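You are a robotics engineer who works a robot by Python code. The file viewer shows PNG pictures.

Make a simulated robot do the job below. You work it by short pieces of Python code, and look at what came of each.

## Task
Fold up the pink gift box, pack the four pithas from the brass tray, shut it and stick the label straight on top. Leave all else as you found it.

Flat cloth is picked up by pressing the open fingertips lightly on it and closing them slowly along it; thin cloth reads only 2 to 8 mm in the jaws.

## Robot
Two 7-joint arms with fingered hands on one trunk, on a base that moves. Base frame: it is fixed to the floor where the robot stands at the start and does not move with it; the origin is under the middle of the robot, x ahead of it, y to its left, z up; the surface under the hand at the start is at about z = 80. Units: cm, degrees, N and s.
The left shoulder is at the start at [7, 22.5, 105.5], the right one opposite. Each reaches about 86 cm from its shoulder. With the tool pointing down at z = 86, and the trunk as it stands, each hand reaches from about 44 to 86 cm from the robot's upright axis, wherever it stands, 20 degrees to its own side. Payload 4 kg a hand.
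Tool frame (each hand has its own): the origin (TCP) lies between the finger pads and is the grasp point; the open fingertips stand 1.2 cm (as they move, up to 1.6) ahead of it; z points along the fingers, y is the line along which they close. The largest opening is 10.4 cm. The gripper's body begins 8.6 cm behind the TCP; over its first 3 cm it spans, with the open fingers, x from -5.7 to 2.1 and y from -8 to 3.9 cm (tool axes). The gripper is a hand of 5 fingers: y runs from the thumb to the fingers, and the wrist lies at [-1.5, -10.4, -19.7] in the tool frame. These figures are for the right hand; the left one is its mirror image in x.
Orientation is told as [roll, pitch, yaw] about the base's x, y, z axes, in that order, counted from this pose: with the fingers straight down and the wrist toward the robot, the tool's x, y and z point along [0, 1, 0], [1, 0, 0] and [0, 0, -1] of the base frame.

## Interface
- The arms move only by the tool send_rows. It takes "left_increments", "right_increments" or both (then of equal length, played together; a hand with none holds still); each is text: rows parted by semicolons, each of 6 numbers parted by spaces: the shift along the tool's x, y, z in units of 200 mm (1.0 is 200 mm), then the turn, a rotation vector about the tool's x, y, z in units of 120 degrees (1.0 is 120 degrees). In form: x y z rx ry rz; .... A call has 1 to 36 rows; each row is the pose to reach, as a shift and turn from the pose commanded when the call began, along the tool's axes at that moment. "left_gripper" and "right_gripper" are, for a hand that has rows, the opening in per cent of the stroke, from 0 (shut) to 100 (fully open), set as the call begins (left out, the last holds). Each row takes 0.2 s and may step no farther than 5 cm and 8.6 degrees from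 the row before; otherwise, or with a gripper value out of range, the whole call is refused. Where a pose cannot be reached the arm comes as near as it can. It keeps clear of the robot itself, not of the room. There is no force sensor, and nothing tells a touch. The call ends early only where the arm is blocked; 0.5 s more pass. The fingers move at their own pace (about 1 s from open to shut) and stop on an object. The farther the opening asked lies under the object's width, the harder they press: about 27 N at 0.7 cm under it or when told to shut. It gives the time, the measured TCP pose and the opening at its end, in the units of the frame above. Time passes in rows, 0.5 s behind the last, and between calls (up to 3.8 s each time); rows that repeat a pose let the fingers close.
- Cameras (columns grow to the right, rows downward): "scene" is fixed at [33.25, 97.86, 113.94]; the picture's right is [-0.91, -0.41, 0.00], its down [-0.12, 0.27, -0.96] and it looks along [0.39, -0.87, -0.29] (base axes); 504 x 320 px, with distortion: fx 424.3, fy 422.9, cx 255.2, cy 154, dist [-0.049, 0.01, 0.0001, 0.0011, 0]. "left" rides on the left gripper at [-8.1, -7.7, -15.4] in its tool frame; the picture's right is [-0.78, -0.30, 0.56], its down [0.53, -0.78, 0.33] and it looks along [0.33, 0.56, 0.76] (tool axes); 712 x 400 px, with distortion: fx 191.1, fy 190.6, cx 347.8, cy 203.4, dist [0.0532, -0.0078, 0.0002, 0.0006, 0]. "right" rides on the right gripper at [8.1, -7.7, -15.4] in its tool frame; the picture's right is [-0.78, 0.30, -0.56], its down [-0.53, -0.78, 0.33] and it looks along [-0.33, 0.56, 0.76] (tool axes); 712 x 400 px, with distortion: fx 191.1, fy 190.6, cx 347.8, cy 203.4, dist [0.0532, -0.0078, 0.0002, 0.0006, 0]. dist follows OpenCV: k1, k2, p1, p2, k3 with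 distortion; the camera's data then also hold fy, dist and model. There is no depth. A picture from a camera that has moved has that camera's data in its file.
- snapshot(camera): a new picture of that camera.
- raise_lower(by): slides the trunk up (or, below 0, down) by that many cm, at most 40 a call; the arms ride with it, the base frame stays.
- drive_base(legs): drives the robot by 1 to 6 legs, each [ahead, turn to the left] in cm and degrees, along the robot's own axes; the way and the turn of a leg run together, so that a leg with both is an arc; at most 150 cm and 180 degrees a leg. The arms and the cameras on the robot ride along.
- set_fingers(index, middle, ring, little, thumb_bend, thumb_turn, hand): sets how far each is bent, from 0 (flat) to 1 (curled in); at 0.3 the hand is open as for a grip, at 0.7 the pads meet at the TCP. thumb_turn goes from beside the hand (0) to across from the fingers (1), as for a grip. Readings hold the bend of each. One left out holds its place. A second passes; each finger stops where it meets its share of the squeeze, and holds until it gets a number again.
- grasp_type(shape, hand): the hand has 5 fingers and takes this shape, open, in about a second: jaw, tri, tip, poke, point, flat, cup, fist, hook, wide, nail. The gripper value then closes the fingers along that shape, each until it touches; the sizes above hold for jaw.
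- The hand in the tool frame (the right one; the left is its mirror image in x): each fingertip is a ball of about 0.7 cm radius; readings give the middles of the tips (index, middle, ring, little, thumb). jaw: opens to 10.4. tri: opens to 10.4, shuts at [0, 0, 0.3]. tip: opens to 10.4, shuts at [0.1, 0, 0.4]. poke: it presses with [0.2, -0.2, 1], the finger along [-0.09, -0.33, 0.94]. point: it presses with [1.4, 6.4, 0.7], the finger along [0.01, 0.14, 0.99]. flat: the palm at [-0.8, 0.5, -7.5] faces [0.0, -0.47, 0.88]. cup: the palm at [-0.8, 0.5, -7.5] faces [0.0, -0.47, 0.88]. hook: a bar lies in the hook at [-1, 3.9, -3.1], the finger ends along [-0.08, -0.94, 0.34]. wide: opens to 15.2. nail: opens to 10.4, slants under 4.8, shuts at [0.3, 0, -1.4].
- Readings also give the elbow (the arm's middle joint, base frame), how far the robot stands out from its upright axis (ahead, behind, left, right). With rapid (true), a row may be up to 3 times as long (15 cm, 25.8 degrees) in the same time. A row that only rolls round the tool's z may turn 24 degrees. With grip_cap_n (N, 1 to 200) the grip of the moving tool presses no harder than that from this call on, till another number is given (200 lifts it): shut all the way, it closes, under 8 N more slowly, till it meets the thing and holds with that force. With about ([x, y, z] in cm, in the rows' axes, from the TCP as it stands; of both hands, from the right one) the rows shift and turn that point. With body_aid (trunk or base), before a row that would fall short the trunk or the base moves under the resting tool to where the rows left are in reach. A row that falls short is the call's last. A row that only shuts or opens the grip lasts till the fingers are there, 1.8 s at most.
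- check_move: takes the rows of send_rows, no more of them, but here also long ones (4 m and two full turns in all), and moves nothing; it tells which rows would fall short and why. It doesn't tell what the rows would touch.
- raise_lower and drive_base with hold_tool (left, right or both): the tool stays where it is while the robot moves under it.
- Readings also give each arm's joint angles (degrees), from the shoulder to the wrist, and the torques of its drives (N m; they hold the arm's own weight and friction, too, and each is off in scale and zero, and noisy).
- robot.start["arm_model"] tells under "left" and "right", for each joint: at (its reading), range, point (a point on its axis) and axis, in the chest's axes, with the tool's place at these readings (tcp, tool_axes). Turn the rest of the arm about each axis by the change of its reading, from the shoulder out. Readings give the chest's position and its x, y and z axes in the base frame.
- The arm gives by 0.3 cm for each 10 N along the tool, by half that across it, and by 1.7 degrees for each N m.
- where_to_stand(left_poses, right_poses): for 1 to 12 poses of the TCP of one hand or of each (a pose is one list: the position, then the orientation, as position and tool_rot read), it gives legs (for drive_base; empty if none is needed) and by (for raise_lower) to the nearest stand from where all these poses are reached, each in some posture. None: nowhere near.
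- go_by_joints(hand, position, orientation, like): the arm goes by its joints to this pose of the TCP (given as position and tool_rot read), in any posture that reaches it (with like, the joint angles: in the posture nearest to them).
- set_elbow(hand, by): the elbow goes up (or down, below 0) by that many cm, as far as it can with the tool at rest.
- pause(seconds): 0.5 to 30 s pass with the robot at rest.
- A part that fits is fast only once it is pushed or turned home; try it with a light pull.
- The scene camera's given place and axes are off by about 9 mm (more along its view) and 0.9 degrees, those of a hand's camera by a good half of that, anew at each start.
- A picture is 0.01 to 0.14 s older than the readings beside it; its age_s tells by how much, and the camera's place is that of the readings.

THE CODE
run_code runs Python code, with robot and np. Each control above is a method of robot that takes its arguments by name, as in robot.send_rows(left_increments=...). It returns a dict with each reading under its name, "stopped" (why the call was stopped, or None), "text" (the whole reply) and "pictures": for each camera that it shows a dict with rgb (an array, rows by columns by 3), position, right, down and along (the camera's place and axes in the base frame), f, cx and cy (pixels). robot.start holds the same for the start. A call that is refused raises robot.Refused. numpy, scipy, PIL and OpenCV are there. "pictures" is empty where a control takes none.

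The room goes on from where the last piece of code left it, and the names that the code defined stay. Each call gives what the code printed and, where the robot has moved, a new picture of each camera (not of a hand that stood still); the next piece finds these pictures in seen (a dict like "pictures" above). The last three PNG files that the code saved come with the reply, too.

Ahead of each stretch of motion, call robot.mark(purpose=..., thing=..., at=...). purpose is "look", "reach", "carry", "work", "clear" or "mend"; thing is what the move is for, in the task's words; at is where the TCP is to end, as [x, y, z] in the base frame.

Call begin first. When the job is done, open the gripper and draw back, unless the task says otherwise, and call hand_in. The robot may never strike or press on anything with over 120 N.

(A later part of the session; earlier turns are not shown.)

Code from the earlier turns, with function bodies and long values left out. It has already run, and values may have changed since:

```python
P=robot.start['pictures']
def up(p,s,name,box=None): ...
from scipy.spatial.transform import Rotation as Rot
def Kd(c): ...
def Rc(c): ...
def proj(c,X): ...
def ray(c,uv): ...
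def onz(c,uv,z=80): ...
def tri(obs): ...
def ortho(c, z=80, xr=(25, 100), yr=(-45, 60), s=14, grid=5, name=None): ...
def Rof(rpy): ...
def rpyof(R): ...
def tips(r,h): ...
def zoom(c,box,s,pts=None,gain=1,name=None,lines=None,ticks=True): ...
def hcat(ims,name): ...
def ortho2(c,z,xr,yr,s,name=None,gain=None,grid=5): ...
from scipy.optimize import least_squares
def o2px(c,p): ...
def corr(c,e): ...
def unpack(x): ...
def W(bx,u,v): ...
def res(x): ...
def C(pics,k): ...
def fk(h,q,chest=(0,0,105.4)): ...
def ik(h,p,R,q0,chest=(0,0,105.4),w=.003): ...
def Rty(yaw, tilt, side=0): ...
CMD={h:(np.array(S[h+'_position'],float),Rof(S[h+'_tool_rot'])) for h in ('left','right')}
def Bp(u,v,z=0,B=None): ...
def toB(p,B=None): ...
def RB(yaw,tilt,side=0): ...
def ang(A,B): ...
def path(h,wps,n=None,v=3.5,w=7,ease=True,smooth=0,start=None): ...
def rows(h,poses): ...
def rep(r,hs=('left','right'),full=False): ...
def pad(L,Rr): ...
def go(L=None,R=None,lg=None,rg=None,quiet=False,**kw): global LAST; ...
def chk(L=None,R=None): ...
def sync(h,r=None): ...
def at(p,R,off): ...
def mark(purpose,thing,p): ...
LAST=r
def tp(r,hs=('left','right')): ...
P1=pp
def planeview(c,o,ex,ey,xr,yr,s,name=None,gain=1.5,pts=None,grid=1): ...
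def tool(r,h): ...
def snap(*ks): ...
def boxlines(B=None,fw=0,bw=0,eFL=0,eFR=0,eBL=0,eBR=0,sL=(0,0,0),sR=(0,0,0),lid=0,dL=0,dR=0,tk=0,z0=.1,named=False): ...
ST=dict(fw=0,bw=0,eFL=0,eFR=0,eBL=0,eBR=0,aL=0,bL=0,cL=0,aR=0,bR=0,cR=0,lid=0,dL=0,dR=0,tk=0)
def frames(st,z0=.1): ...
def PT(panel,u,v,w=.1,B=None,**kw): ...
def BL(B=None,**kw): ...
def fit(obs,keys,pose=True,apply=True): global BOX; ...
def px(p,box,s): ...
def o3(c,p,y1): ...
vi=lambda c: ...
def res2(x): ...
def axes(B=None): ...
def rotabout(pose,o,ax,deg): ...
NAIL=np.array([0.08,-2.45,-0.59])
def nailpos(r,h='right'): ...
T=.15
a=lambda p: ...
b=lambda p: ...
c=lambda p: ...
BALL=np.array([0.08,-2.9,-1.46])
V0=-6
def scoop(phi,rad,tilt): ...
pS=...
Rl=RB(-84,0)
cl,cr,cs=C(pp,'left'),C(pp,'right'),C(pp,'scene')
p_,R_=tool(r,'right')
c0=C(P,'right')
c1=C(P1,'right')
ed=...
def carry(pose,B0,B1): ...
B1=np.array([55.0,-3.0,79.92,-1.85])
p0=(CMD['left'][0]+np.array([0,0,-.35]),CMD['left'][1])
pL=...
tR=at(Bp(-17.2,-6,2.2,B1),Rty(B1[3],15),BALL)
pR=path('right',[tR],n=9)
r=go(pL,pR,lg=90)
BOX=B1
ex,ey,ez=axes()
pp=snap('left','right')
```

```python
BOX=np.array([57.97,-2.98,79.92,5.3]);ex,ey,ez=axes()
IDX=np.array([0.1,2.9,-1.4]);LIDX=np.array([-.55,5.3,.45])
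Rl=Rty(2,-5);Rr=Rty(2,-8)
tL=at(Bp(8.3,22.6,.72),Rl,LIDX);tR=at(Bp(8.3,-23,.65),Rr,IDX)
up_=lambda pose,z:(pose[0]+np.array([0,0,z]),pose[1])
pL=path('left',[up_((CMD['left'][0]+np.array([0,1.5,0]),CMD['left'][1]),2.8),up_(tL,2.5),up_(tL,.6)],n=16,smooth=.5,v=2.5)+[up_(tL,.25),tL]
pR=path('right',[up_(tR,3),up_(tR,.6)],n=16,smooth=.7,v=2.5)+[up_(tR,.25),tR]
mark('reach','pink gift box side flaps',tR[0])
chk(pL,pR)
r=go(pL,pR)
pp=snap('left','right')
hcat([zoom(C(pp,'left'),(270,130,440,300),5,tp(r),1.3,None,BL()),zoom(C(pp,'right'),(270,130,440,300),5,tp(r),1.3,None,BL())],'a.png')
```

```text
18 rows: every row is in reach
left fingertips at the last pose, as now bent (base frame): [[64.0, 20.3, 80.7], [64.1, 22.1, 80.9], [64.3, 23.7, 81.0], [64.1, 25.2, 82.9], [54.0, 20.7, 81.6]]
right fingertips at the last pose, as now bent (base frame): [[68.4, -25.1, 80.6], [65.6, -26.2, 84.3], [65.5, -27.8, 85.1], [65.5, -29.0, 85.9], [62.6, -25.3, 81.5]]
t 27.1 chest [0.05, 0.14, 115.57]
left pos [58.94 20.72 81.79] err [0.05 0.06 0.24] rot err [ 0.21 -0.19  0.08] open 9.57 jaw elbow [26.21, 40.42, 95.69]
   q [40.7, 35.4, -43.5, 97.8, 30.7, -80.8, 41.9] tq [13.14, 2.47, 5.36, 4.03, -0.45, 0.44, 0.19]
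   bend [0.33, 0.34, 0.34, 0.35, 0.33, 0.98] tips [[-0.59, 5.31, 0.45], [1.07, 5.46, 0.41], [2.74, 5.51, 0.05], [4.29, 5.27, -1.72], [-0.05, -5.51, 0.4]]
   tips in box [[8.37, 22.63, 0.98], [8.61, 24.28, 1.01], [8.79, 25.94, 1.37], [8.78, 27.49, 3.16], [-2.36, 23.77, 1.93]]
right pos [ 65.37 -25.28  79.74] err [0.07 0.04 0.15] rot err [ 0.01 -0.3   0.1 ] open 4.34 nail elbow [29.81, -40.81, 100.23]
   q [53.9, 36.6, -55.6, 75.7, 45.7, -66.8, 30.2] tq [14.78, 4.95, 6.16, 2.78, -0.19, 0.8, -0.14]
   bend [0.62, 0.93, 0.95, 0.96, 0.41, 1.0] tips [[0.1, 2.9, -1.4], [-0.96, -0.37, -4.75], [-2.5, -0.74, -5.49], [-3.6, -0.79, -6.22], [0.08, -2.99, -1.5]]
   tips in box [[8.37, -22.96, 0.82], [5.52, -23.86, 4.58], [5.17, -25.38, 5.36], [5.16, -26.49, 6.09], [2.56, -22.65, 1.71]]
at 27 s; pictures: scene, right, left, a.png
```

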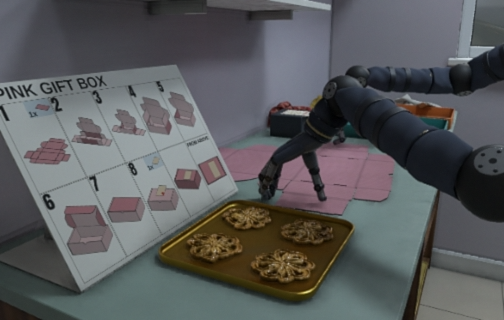

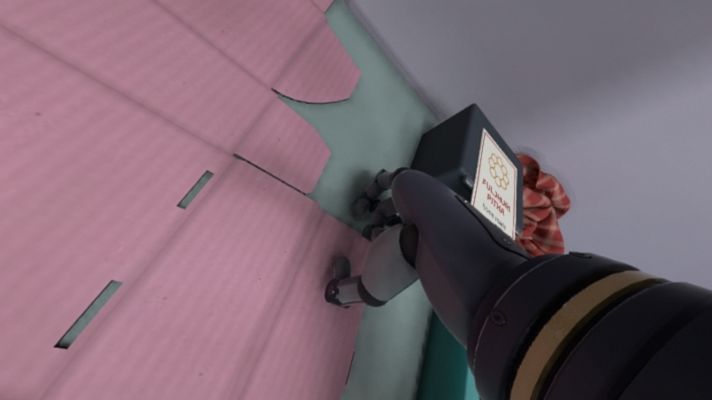

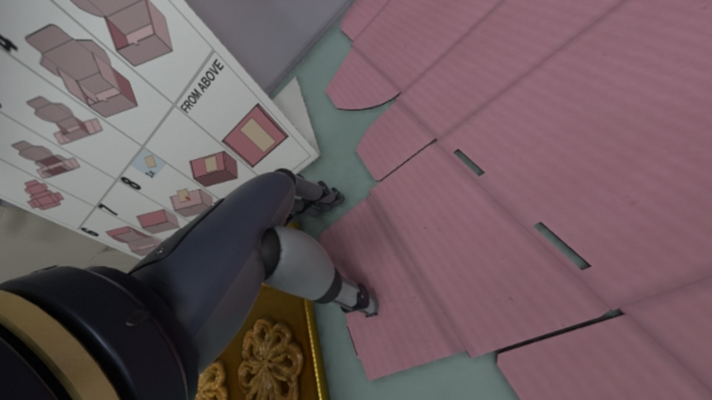

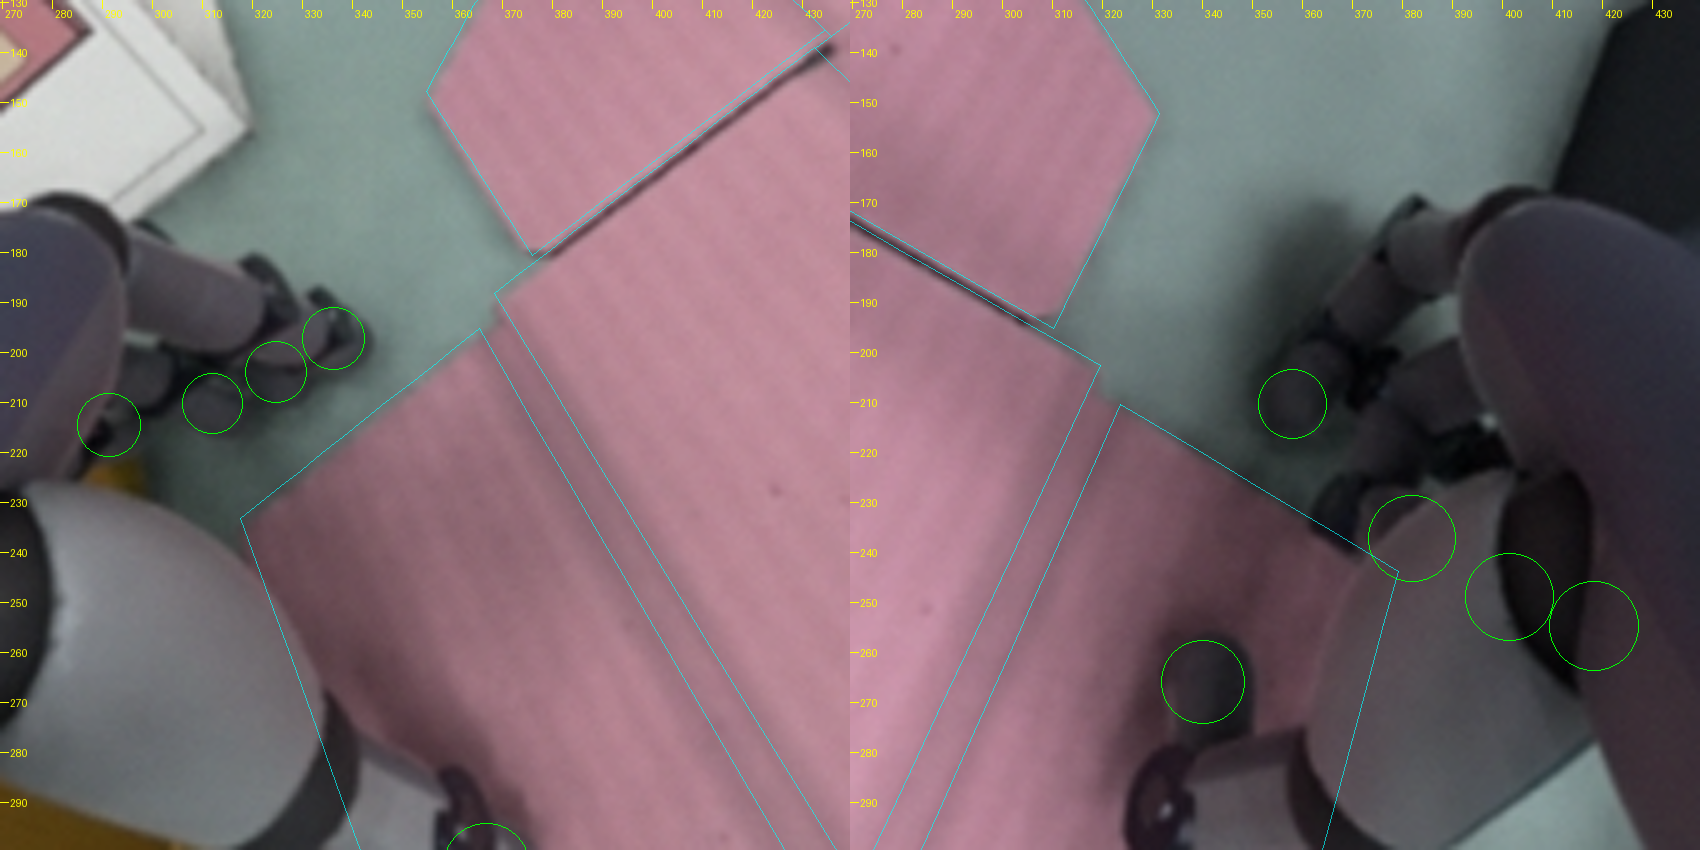

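```python
B1=np.array([54.1,-2.1,79.92,-1.85])
tL=at(Bp(7.15,22.5,.70,B1),Rty(-1.85,-5),LIDX);tR=at(Bp(7.15,-22.9,.60,B1),Rty(-1.85,-8),IDX)
pL=path('left',[tL],n=8);pR=path('right',[tR],n=8)
mark('work','pink gift box',tR[0])
r=go(pL,pR);BOX=B1;ex,ey,ez=axes()
pp=snap('left','right')
hcat([zoom(C(pp,'left'),(270,30,670,400),2,None,1.3,None,BL()),zoom(C(pp,'right'),(20,30,420,400),2,None,1.3,None,BL())],'a.png')
```

```text
t 29.1 chest [0.04, 0.15, 115.57]
left pos [56.8  20.83 81.55] err [ 0.05 -0.05  0.02] rot err [ 0.09 -0.4   0.04] open 9.59 jaw elbow [24.52, 41.89, 95.59]
   q [38.1, 38.6, -42.9, 102.7, 32.7, -79.6, 40.0] tq [12.37, 3.76, 5.51, 4.52, -0.33, 0.38, 0.18]
   bend [0.34, 0.34, 0.34, 0.35, 0.33, 0.98] tips [[-0.6, 5.2, 0.53], [1.07, 5.46, 0.41], [2.74, 5.51, 0.05], [4.29, 5.27, -1.72], [-0.05, -5.51, 0.4]]
   tips in box [[6.06, 22.59, 0.68], [6.53, 24.21, 0.79], [6.82, 25.86, 1.14], [6.91, 27.4, 2.93], [-4.45, 24.45, 1.67]]
right pos [ 57.58 -25.18  79.68] err [0.14 0.04 0.14] rot err [ 0.19 -0.31  0.12] open 4.22 nail elbow [24.93, -45.19, 99.32]
   q [45.5, 46.0, -54.0, 96.9, 41.3, -72.3, 44.3] tq [11.02, 5.8, 5.29, 2.24, 0.15, -0.09, -0.3]
   bend [0.62, 0.93, 0.95, 0.96, 0.41, 1.0] tips [[0.04, 2.88, -1.27], [-0.96, -0.37, -4.75], [-2.5, -0.74, -5.49], [-3.6, -0.79, -6.22], [0.12, -2.91, -1.48]]
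   tips in box [[0.57, -22.4, 0.63], [-2.29, -23.07, 4.51], [-2.74, -24.57, 5.29], [-2.83, -25.67, 6.02], [-5.09, -21.63, 1.62]]
at 29 s; pictures: scene, right, left, a.png
```

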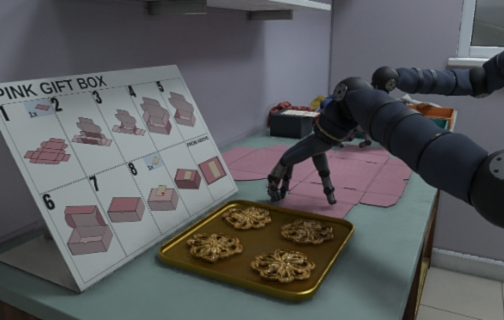

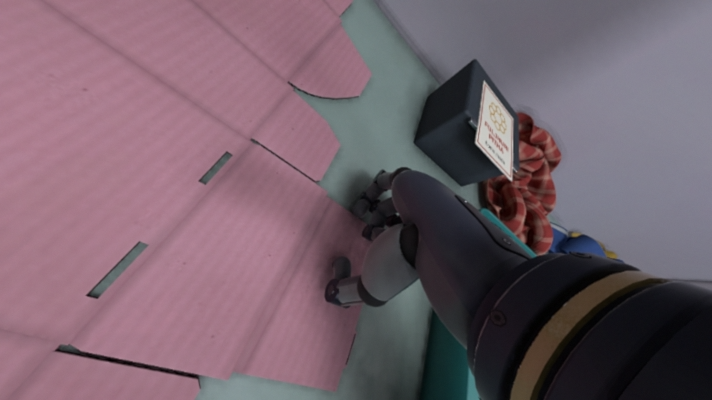

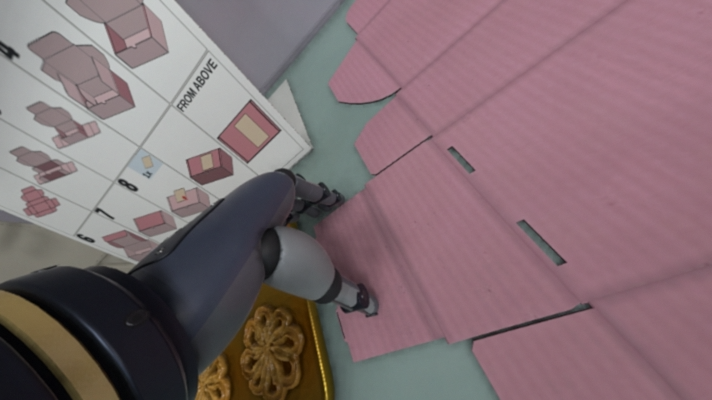

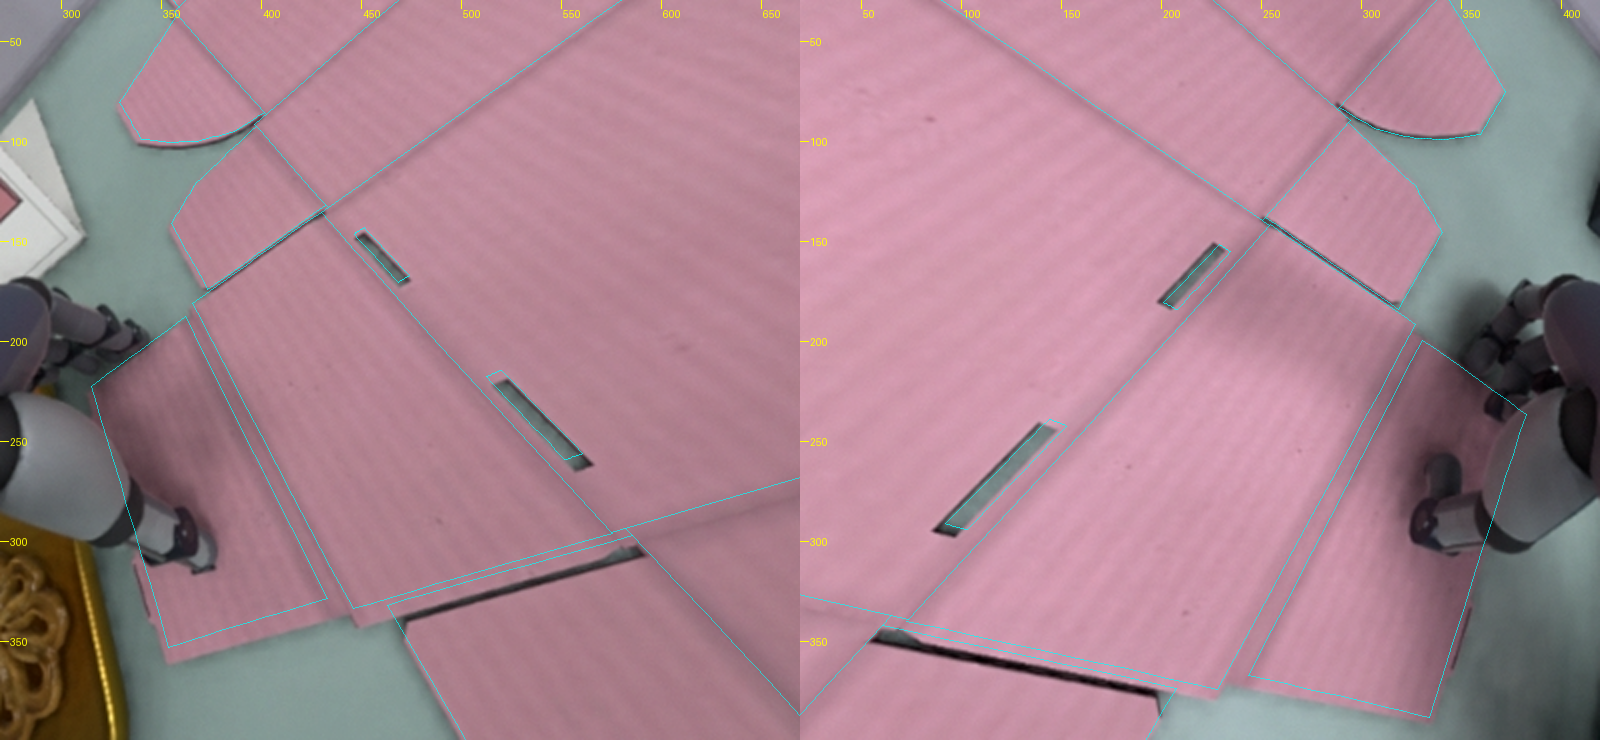

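```python
before=LAST
mark('work','pink gift box',CMD['right'][0]+np.array([-16.1,0,0]))
r=robot.drive_base(legs=[[-16.1,0]]);LAST=r
print(r['text'])
pp=snap()
B1=BOX+np.array([-16.25,0,0,0])
hcat([zoom(C(pp,'left'),(270,30,712,400),2,None,1.3,None,BL(B1)),zoom(C(pp,'right'),(0,30,420,400),2,None,1.3,None,BL(B1))],'a.png')
```

```text
time_s: 31.1
left_position: [40.98, 20.95, 81.74]
left_tool_rot: [0.1, 4.6, -1.8]
left_opening: 9.45
left_shape: jaw
left_bend: [0.34, 0.34, 0.34, 0.35, 0.33, 0.98]
left_fingertips: [[-0.62, 5.42, 0.41], [1.07, 5.46, 0.41], [2.74, 5.51, 0.05], [4.29, 5.27, -1.72], [-0.05, -5.51, 0.4]]
left_joint angles: [38.2, 38.5, -42.9, 102.6, 32.8, -79.7, 40.0]
left_joint torques: [12.6, 3.37, 5.49, 4.31, -0.35, 0.41, 0.19]
left_elbow: [8.75, 41.93, 95.67]
right_position: [41.75, -25.06, 79.73]
right_tool_rot: [0.2, 7.9, -1.6]
right_opening: 4.27
right_shape: nail
right_bend: [0.64, 0.93, 0.95, 0.96, 0.41, 1.0]
right_fingertips: [[0.05, 2.78, -1.42], [-0.96, -0.37, -4.75], [-2.5, -0.74, -5.49], [-3.6, -0.79, -6.22], [0.12, -2.91, -1.48]]
right_joint angles: [45.5, 46.0, -54.0, 96.7, 41.4, -72.3, 44.2]
right_joint torques: [11.82, 5.8, 6.36, 2.12, -0.21, 0.73, -0.2]
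right_elbow: [9.1, -44.97, 99.42]
trunk travel left (down, up): [-65.0, 29.0]
robot x, y, heading: [-15.77, -0.24, 0.1]
stands out: [64.8, 27.0, 50.1, 53.1]
chest position: [-15.87, 0.09, 115.51]
chest axes: [[1.0, 0.0, 0.0003], [0.0, 1.0, 0.0], [-0.0003, 0.0, 1.0]]
at 31 s; pictures: scene, right, left, a.png
```

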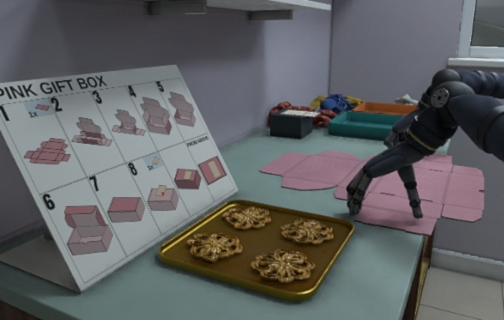

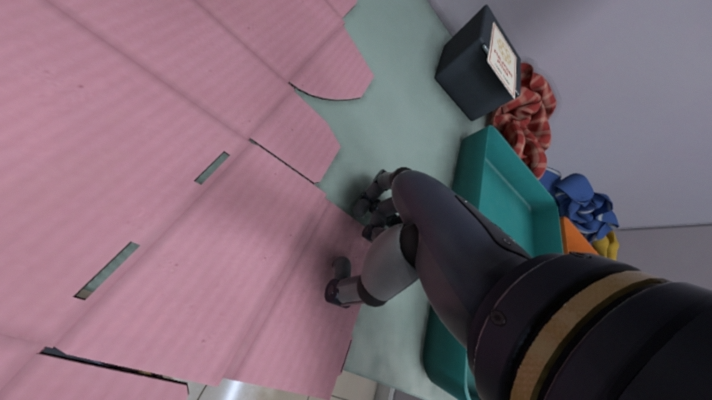

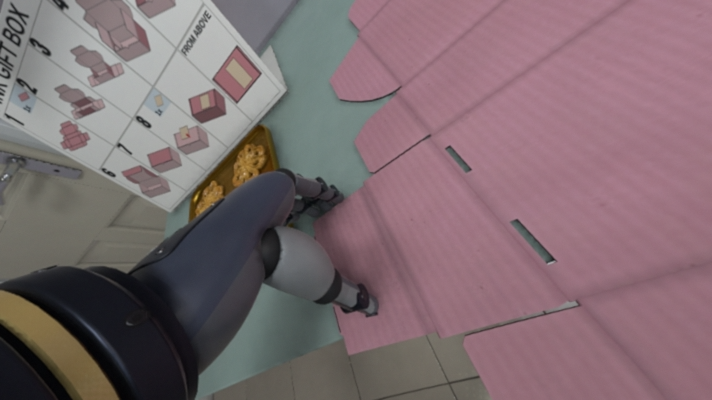

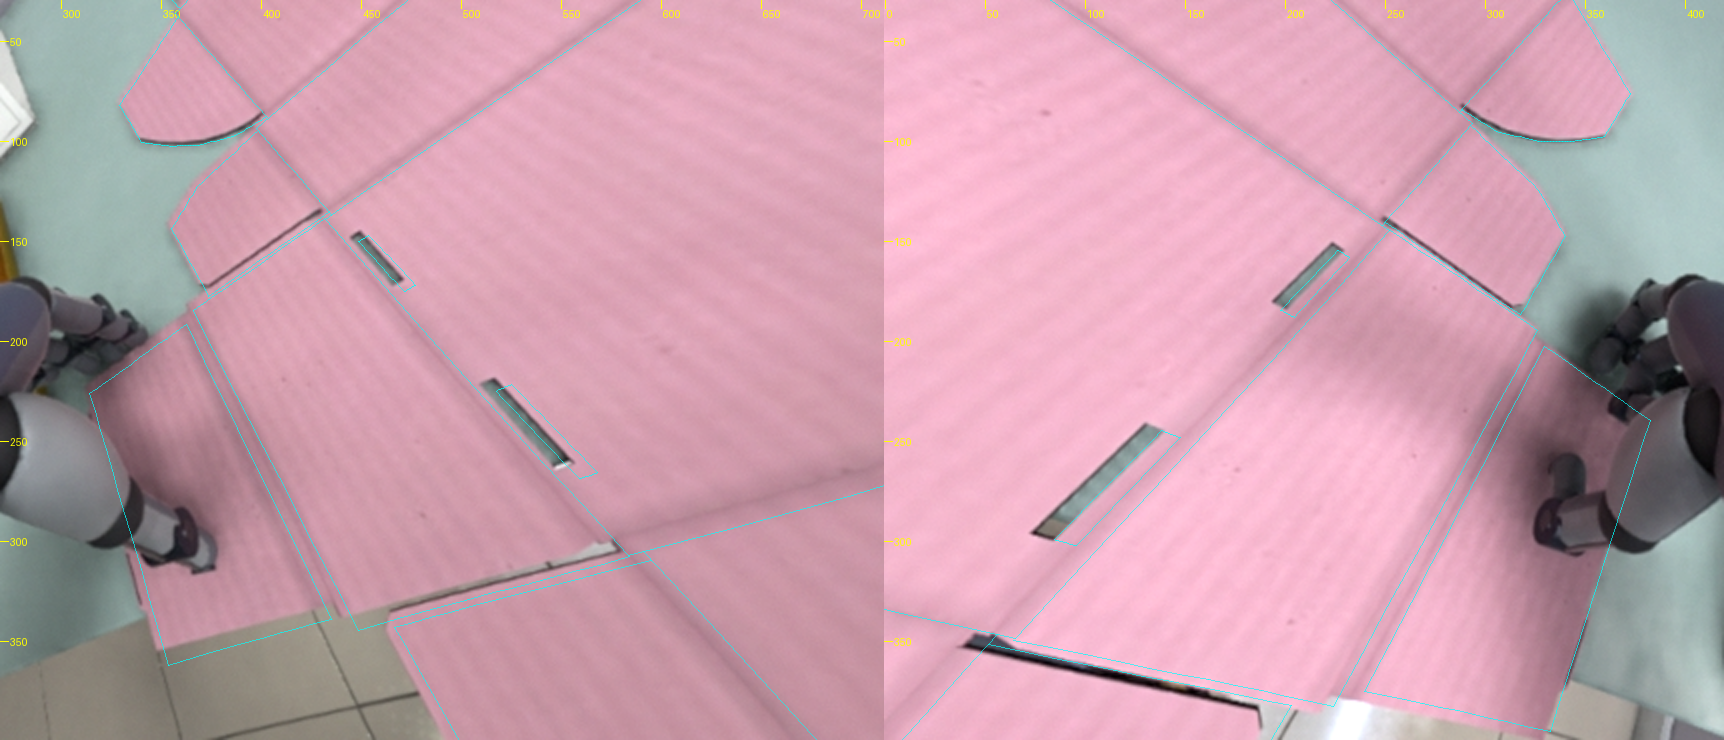

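```python
for h in ('left','right'):
    d=np.array(LAST[h+'_position'])-np.array(before[h+'_position']);print(d)
dB=np.array([-15.87,0.03,0])
for h in ('left','right'): CMD[h]=(CMD[h][0]+dB,CMD[h][1])
BOX=B1
cl,cr,cs=C(pp,'left'),C(pp,'right'),C(pp,'scene')
a=lambda p:px(p,(270,30),2);b=lambda p:px((p[0]-884,p[1]),(0,30),2)
fit([(cl,'base',(3.8,11,T),a((377,257))),(cl,'base',(-3.8,11,T),a((525,424))),(cl,'base',(-6.6,27.15,T),a((156,650))),(cl,'base',(14.76,10.6,T),a((261,113))),(cr,'base',(3.8,-11,T),b((1308,276))),(cr,'base',(-3.8,-11,T),b((1097,481))),(cr,'base',(14.76,-10.6,T),b((1462,106)))],[])
ex,ey,ez=axes()
zoom(cs,(270,130,504,250),6,None,1.3,'a.png',BL())
def face(phi,rad,off=.8):
    f=np.radians(phi);return np.array([-7.25-rad*np.cos(f)-off*np.sin(f),.1+rad*np.sin(f)-off*np.cos(f)])
V0=-6
def fwp(phi,rad,tilt):
    u,z=face(phi,rad);return at(Bp(u,V0,z),RB(0,tilt),BALL)
wp=[up_(CMD['right'],3),at(Bp(-14,V0-2,4),RB(0,24),BALL),at(Bp(-16.8,V0,2),RB(0,28),BALL),at(Bp(-16.6,V0,-1.3),RB(0,28),BALL),at(Bp(-13.9,V0,-1.3),RB(0,28),BALL)]
pR=path('right',wp,v=2.4,smooth=.6);print(len(pR))
Rl=RB(-86,0);hL=(Bp(.5,4.5,.75),Rl)
pL=path('left',[up_(CMD['left'],2.5),up_(hL,3),up_(hL,1)],n=len(pR)-2,smooth=.6)+[up_(hL,.3),hL]
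pS=[fwp(ph,6.5,28-ph*.1) for ph in (3,12,24,38,52,66,80,92,101,105)]
chk(pL,pR+pS);
```

```text
[-15.82   0.12   0.19]
[-15.83   0.12   0.05]
box [38.   -1.79 79.92 -2.87] {} res [[-1.5, 1.6], [-2.7, 0.4], [-0.6, 0.1], [1.4, 1.4], [0.8, 1.7], [2.8, 0.2], [-1.4, 2.8]]
16
26 rows: every row is in reach
left fingertips at the last pose, as now bent (base frame): [[38.4, -2.7, 80.3], [40.1, -2.7, 80.4], [41.8, -2.8, 80.7], [43.3, -2.4, 82.5], [38.8, 8.2, 80.5]]
right fingertips at the last pose, as now bent (base frame): [[36.9, -7.7, 88.3], [32.8, -8.5, 90.5], [32.2, -10.1, 91.2], [31.8, -11.3, 91.8], [31.4, -7.5, 86.7]]
at 31 s; pictures: scene, a.png
```

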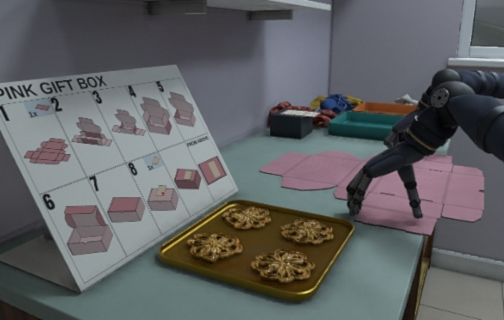

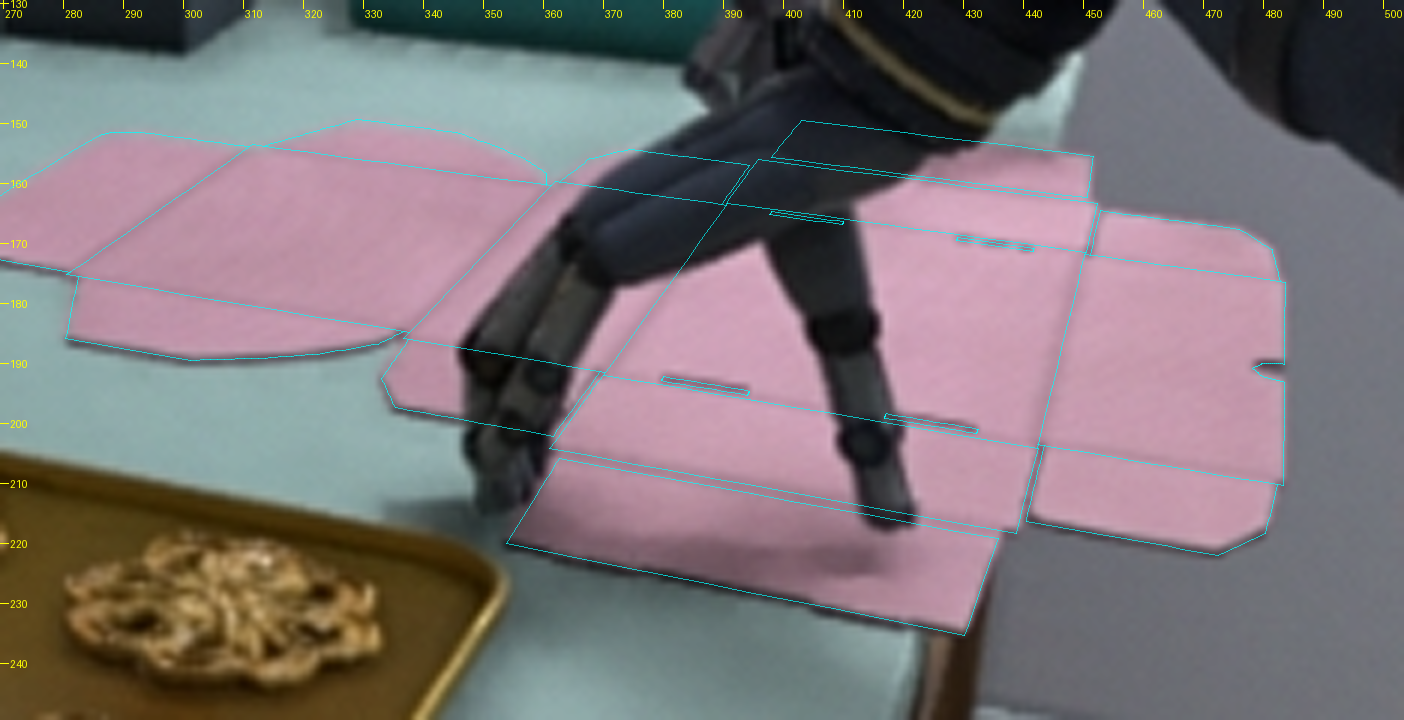

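```python
V0=-7.5
wp=[up_((CMD['right'][0]+ex*.2,CMD['right'][1]),3),at(Bp(-14,V0-2,4),RB(0,24),BALL),at(Bp(-16.8,V0,2),RB(0,28),BALL),at(Bp(-16.6,V0,-1.3),RB(0,28),BALL),at(Bp(-13.9,V0,-1.3),RB(0,28),BALL)]
pR=path('right',wp,v=2.4,smooth=.5)
hL=(Bp(.5,5.3,.7),Rl)
pL=path('left',[up_((CMD['left'][0]+ex*.2,CMD['left'][1]),2.5),up_(hL,3),up_(hL,1)],n=len(pR)-2,smooth=.5)+[up_(hL,.3),hL]
pS=[fwp(ph,6.5,28-ph*.1) for ph in (3,12,24,38,52,66,80,92,101,105)]
mark('reach','pink gift box front wall',pR[-1][0])
r=go(pL,pR,lg=75)
mark('work','pink gift box front wall',pS[-1][0])
r=go(R=pS);rep(r,['left'])
pp=snap()
hcat([zoom(C(pp,'left'),(270,0,712,400),2,None,1.3,None,BL(fw=105)),zoom(C(pp,'scene'),(330,110,504,250),5,None,1.3,None,BL(fw=105))],'a.png')
```

```text
t 34.7 chest [-15.87, -0.02, 115.53]
left pos [38.87  3.41 81.44] err [ 0.1  -0.07  0.82] rot err [-0.19 -0.7  -0.13] open 7.9 jaw elbow [16.25, 33.37, 96.82]
   q [50.9, 22.0, -52.6, 79.8, 77.4, -74.1, -48.5] tq [10.87, 0.88, 1.94, 2.49, -0.47, -0.13, 0.14]
   bend [0.4, 0.41, 0.4, 0.4, 0.39, 0.99] tips [[-0.6, 4.54, 0.38], [1.09, 4.48, 0.3], [2.66, 4.68, -0.05], [4.25, 4.81, -1.44], [-0.03, -4.66, 0.33]]
   tips in box [[0.32, 0.66, 1.15], [2.0, 0.84, 1.25], [3.58, 0.75, 1.62], [5.15, 0.73, 3.03], [0.27, 9.88, 1.17]]
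right pos [27.12 -8.78 78.8 ] err [0.14 0.05 0.11] rot err [ 0.18 -0.01  0.16] open 4.28 nail elbow [2.77, -39.78, 89.86]
   q [22.9, 35.2, -76.5, 126.1, -34.0, -86.3, 82.2] tq [7.69, 2.29, 3.29, 5.08, -0.91, 0.35, -0.21]
   bend [0.62, 0.93, 0.95, 0.96, 0.41, 1.0] tips [[0.13, 2.87, -1.29], [-0.96, -0.37, -4.75], [-2.5, -0.74, -5.49], [-3.6, -0.79, -6.22], [0.12, -2.91, -1.48]]
   tips in box [[-8.59, -7.4, 1.37], [-13.07, -8.51, 2.9], [-13.74, -10.05, 3.37], [-14.13, -11.15, 3.99], [-13.78, -7.42, -1.18]]
t 37.2 chest [-15.92, -0.11, 115.5]
right pos [34.35 -9.09 86.31] err [-0.14  0.11  0.32] rot err [ 0.29 -0.01  0.36] open 4.36 nail elbow [9.43, -38.26, 93.01]
   q [37.0, 31.6, -61.3, 125.3, -2.1, -91.4, 67.6] tq [12.08, 1.54, 6.57, 2.81, -1.16, 1.17, -0.09]
   bend [0.62, 0.93, 0.95, 0.96, 0.42, 1.0] tips [[0.13, 2.87, -1.29], [-0.96, -0.37, -4.75], [-2.5, -0.74, -5.49], [-3.6, -0.79, -6.22], [0.12, -2.91, -1.48]]
   tips in box [[-0.93, -7.34, 8.48], [-5.06, -8.47, 10.8], [-5.62, -10.01, 11.39], [-5.88, -11.12, 12.07], [-6.5, -7.38, 6.93]]
t 37.2 chest [-15.92, -0.11, 115.5]
left pos [38.99  3.42 81.47] err [ 0.22 -0.06  0.85] rot err [-0.48 -1.01  0.57] open 7.97 jaw elbow [15.94, 33.41, 96.82]
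   q [50.8, 22.0, -52.4, 79.8, 77.3, -73.7, -48.3] tq [9.35, 0.88, 1.28, 2.82, -0.08, -0.76, 0.1]
   bend [0.4, 0.39, 0.4, 0.4, 0.39, 0.99] tips [[-0.61, 4.55, 0.45], [1.22, 4.75, 0.42], [2.66, 4.68, -0.05], [4.25, 4.81, -1.44], [0.07, -4.5, 0.39]]
   tips in box [[0.49, 0.66, 1.13], [2.33, 0.61, 1.19], [3.75, 0.8, 1.69], [5.32, 0.81, 3.11], [0.44, 9.74, 1.12]]
at 37 s; pictures: scene, right, left, a.png
```

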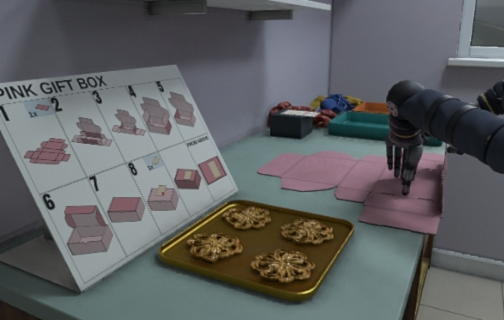

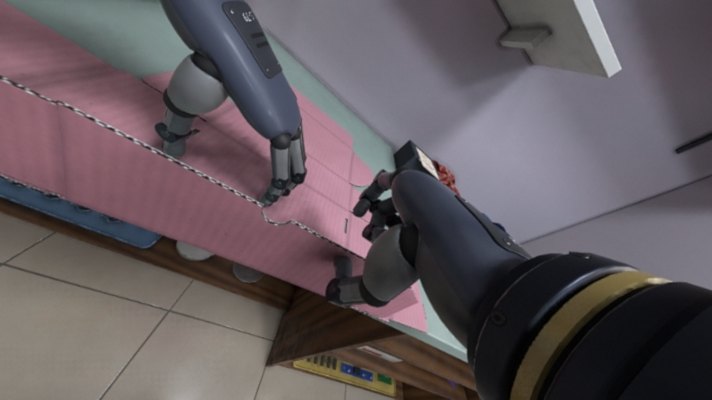

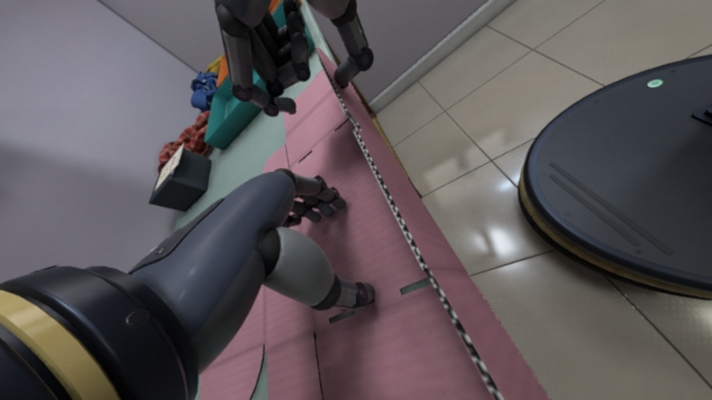

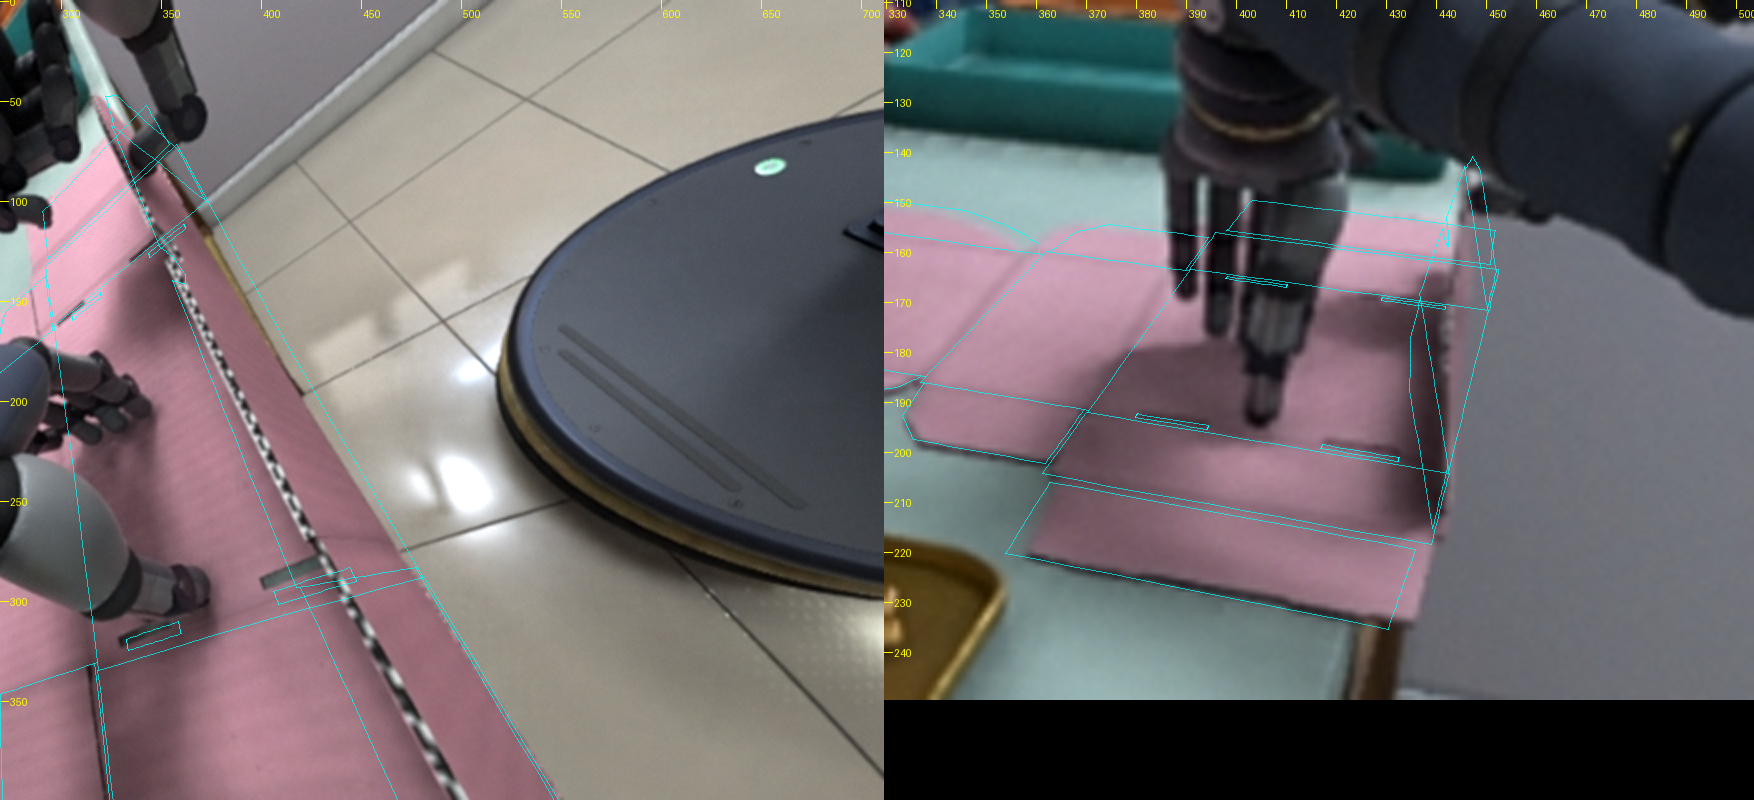

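```python
def fit(obs,keys,pose=True,apply=True):
    global BOX
    def un(x):
        B=BOX.copy()
        if pose:B[[0,1,3]]=x[:3]
        return B,dict(zip(keys,x[3:]))
    def one(c,pn,uv,p,B,F):
        def Wd(q):
            q=list(q)+[.075]*(3-len(q));return Bp(*(F[pn]@np.r_[q,1])[:3],B=B)
        if np.ndim(uv)==1: return proj(c,Wd(uv))-np.array(p)
        A,Bq=Wd(uv[0]),Wd(uv[1]);n=np.cross(A-c['position'],Bq-c['position']);n/=np.linalg.norm(n)
        return np.array([n@ray(c,p)*c['f'],0])
    def f(x):
        B,k=un(x);F=frames({**ST,**k})
        return np.concatenate([one(c,pn,uv,p,B,F) for c,pn,uv,p in obs]+[(x-x0)*.003])
    x0=np.r_[BOX[[0,1,3]],[ST[k] for k in keys]]
    s=least_squares(f,x0,loss='soft_l1');B,k=un(s.x)
    print('box',B,{a:round(float(b),1) for a,b in k.items()},'res',np.round(np.linalg.norm(s.fun[:2*len(obs)].reshape(-1,2),axis=1),1).tolist())
    if apply: BOX=B;ST.update(k)
    return B,k
cl,cr,cs=C(pp,'left'),C(pp,'right'),C(pp,'scene')
a=lambda p:px(p,(270,0),2);c=lambda p:px((p[0]-884,p[1]),(330,110),5)
FT=((-14.72,-11,.075),(-14.72,11,.075));ST['fw']=98
fit([(cl,'base',(-2.3,11,T),a((262,584))),(cl,'base',(5.3,11,T),a((121,640))),(cl,'base',(3.8,-11,T),a((75,311))),(cl,'fw',FT,a((204,320))),(cl,'fw',FT,a((326,560))),(cr,'fw',FT,(200,173.5)),(cr,'fw',FT,(330,241)),(cr,'base',(3.8,-11,T),(346.5,226)),(cs,'base',(6.6,27.15,T),c((1024,553))),(cs,'base',(-6.6,27.15,T),c((1418,617)))],['fw'])
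ex,ey,ez=axes()
hcat([zoom(cl,(250,20,560,400),2,None,1.3,None,BL()),zoom(cr,(0,0,450,350),2,None,1.3,None,BL())],'a.png')
def jac(h,r):
    q=np.array(r[h+'_joint angles']);p0,R0_,_=fk(h,q);J=np.zeros((3,7))
    for i in range(7):
        d=np.zeros(7);d[i]=.01;J[:,i]=(fk(h,q+d)[0]-p0)/np.radians(.01)/100
    return J
print(jac('right',LAST))
```

```text
box [38.79 -2.36 79.92  0.02] {'fw': 96.7} res [1.2, 0.3, 1.8, 0.7, 0.0, 0.7, 0.6, 0.5, 0.2, 2.1]
[[ 0.29  0.08  0.24 -0.19 -0.15  0.06  0.01]
 [ 0.   -0.49 -0.14  0.22  0.09  0.2   0.03]
 [ 0.43 -0.11  0.3   0.26 -0.14  0.07  0.01]]
at 37 s; pictures: a.png
```

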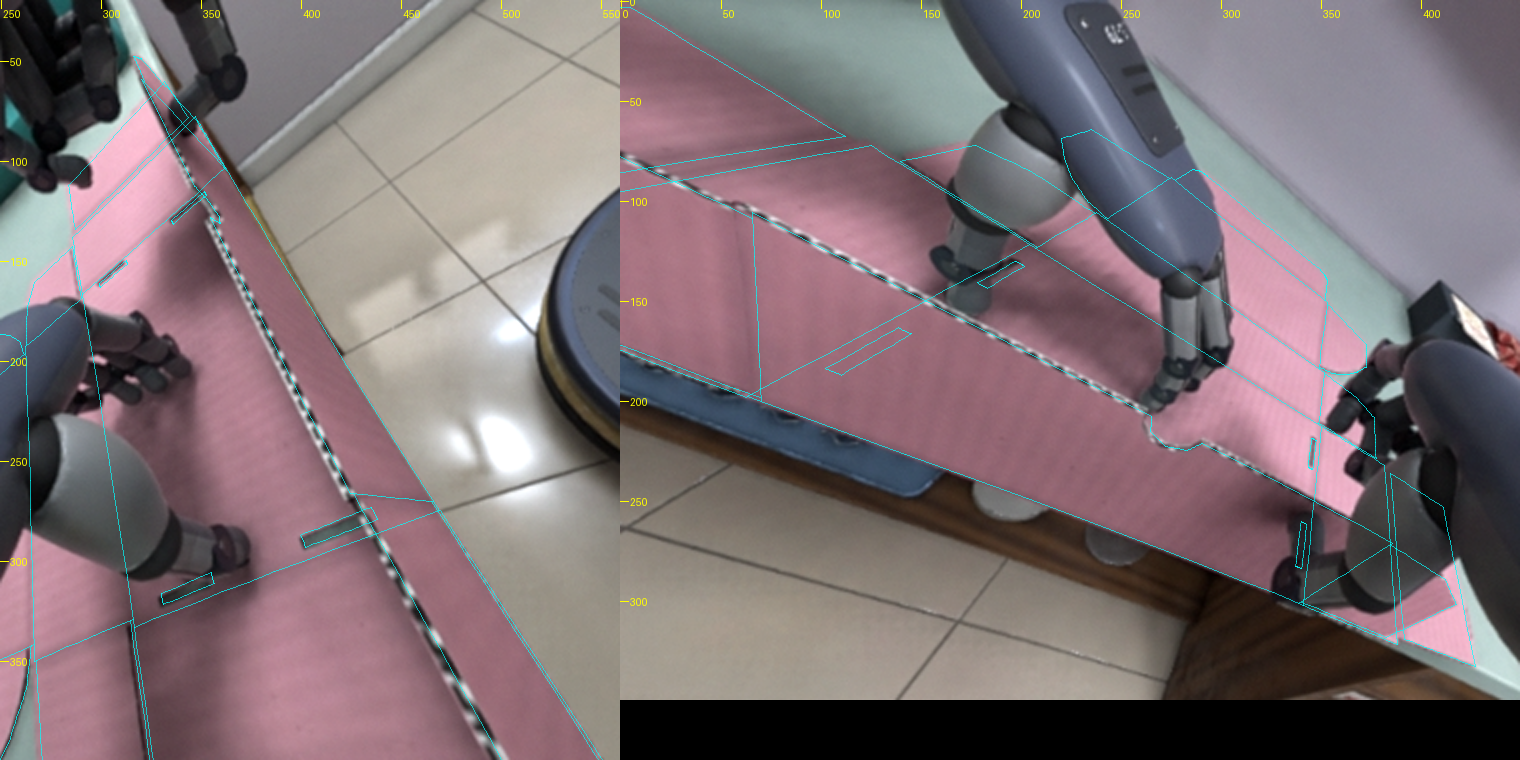

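```python
pR=[]
for ph,v in ((92,-7.2),(80,-6.5),(68,-5.5),(60,-4.8)):
    V0=v;pR.append(fwp(ph,6.3,20))
mark('work','pink gift box front wall',pR[-1][0])
r=go(R=pR)
pp=snap();cl,cr,cs=C(pp,'left'),C(pp,'right'),C(pp,'scene')
hcat([zoom(cl,(250,20,660,400),2,None,1.3,None,BL(fw=70)),zoom(cr,(0,0,450,350),2,None,1.3,None,BL(fw=70))],'a.png')
```

```text
t 39.0 chest [-15.91, -0.13, 115.5]
right pos [30.92 -7.21 85.02] err [0.   0.03 0.32] rot err [0.38 0.1  0.11] open 4.39 nail elbow [7.68, -37.8, 91.37]
   q [32.5, 30.8, -65.9, 129.2, -10.6, -91.6, 68.9] tq [10.22, 0.96, 5.14, 3.84, -0.99, 0.93, -0.13]
   bend [0.62, 0.93, 0.95, 0.96, 0.4, 1.0] tips [[0.13, 2.87, -1.29], [-0.96, -0.37, -4.75], [-2.5, -0.74, -5.49], [-3.6, -0.79, -6.22], [0.13, -2.99, -1.5]]
   tips in box [[-5.61, -4.73, 7.29], [-9.83, -5.84, 9.43], [-10.43, -7.39, 9.99], [-10.72, -8.49, 10.66], [-11.19, -4.73, 5.49]]
at 39 s; pictures: scene, right, a.png
```

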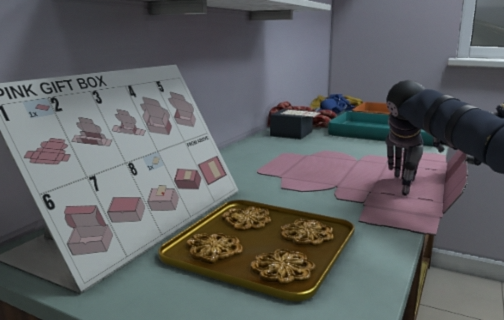

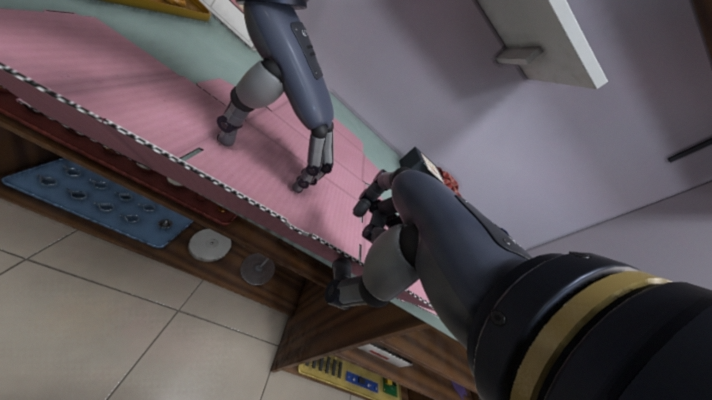

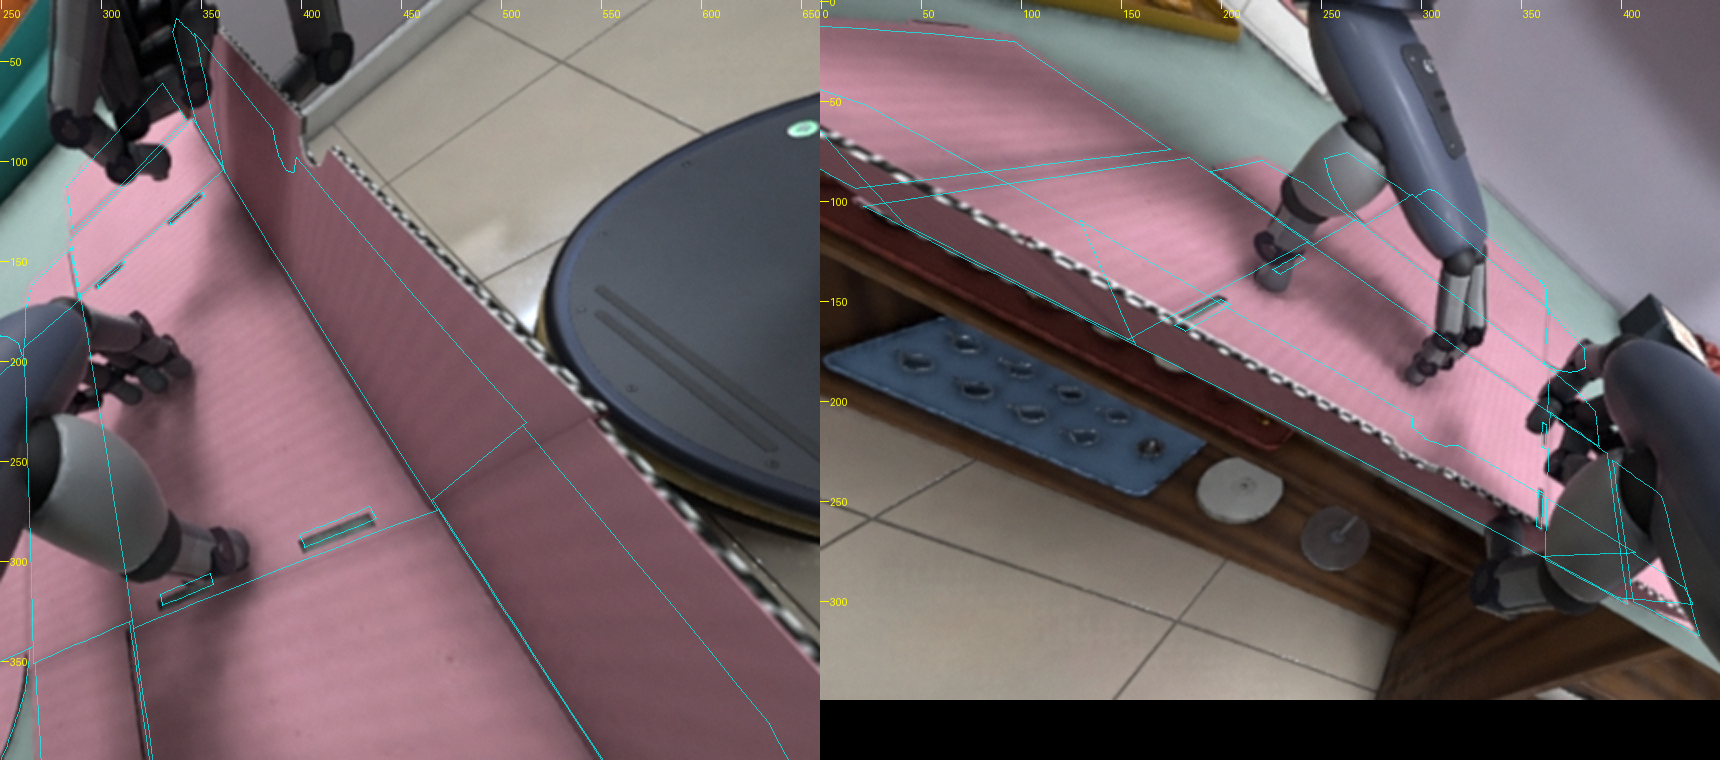

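```python
a=lambda p:px(p,(250,20),2)
fit([(cl,'fw',(-14.72,11.28),a((603,405))),(cl,'fw',FT,a((400,205))),(cl,'fw',FT,a((255,62)))],['fw'],pose=False)
pR=[]
for ph,v in ((52,-4.4),(42,-4),(35,-3.8)):
    V0=v;pR.append(fwp(ph,6.3,20))
mark('work','pink gift box front wall',pR[-1][0])
r=go(R=pR)
pp=snap();cl,cr,cs=C(pp,'left'),C(pp,'right'),C(pp,'scene')
hcat([zoom(cl,(250,0,712,400),2,None,1.3,None,BL(fw=45)),zoom(cs,(330,110,504,250),5,None,1.3,None,BL(fw=45))],'a.png')
```

```text
box [38.79 -2.36 79.92  0.02] {'fw': -30.7} res [21.9, 2.7, 0.7]
t 40.1 chest [-15.89, -0.12, 115.48]
right pos [29.13 -6.21 82.77] err [-0.01  0.03  0.17] rot err [0.38 0.1  0.01] open 4.27 nail elbow [6.37, -37.09, 90.53]
   q [30.3, 29.9, -69.7, 128.3, -15.3, -91.6, 71.6] tq [8.74, 1.64, 4.05, 4.37, -0.89, 0.59, -0.15]
   bend [0.62, 0.93, 0.95, 0.96, 0.41, 1.0] tips [[0.13, 2.87, -1.29], [-0.96, -0.37, -4.75], [-2.5, -0.74, -5.49], [-3.6, -0.79, -6.22], [0.11, -3.03, -1.42]]
   tips in box [[-7.4, -3.73, 5.04], [-11.62, -4.84, 7.18], [-12.22, -6.38, 7.74], [-12.52, -7.49, 8.41], [-12.99, -3.74, 3.15]]
at 40 s; pictures: scene, right, a.png
```

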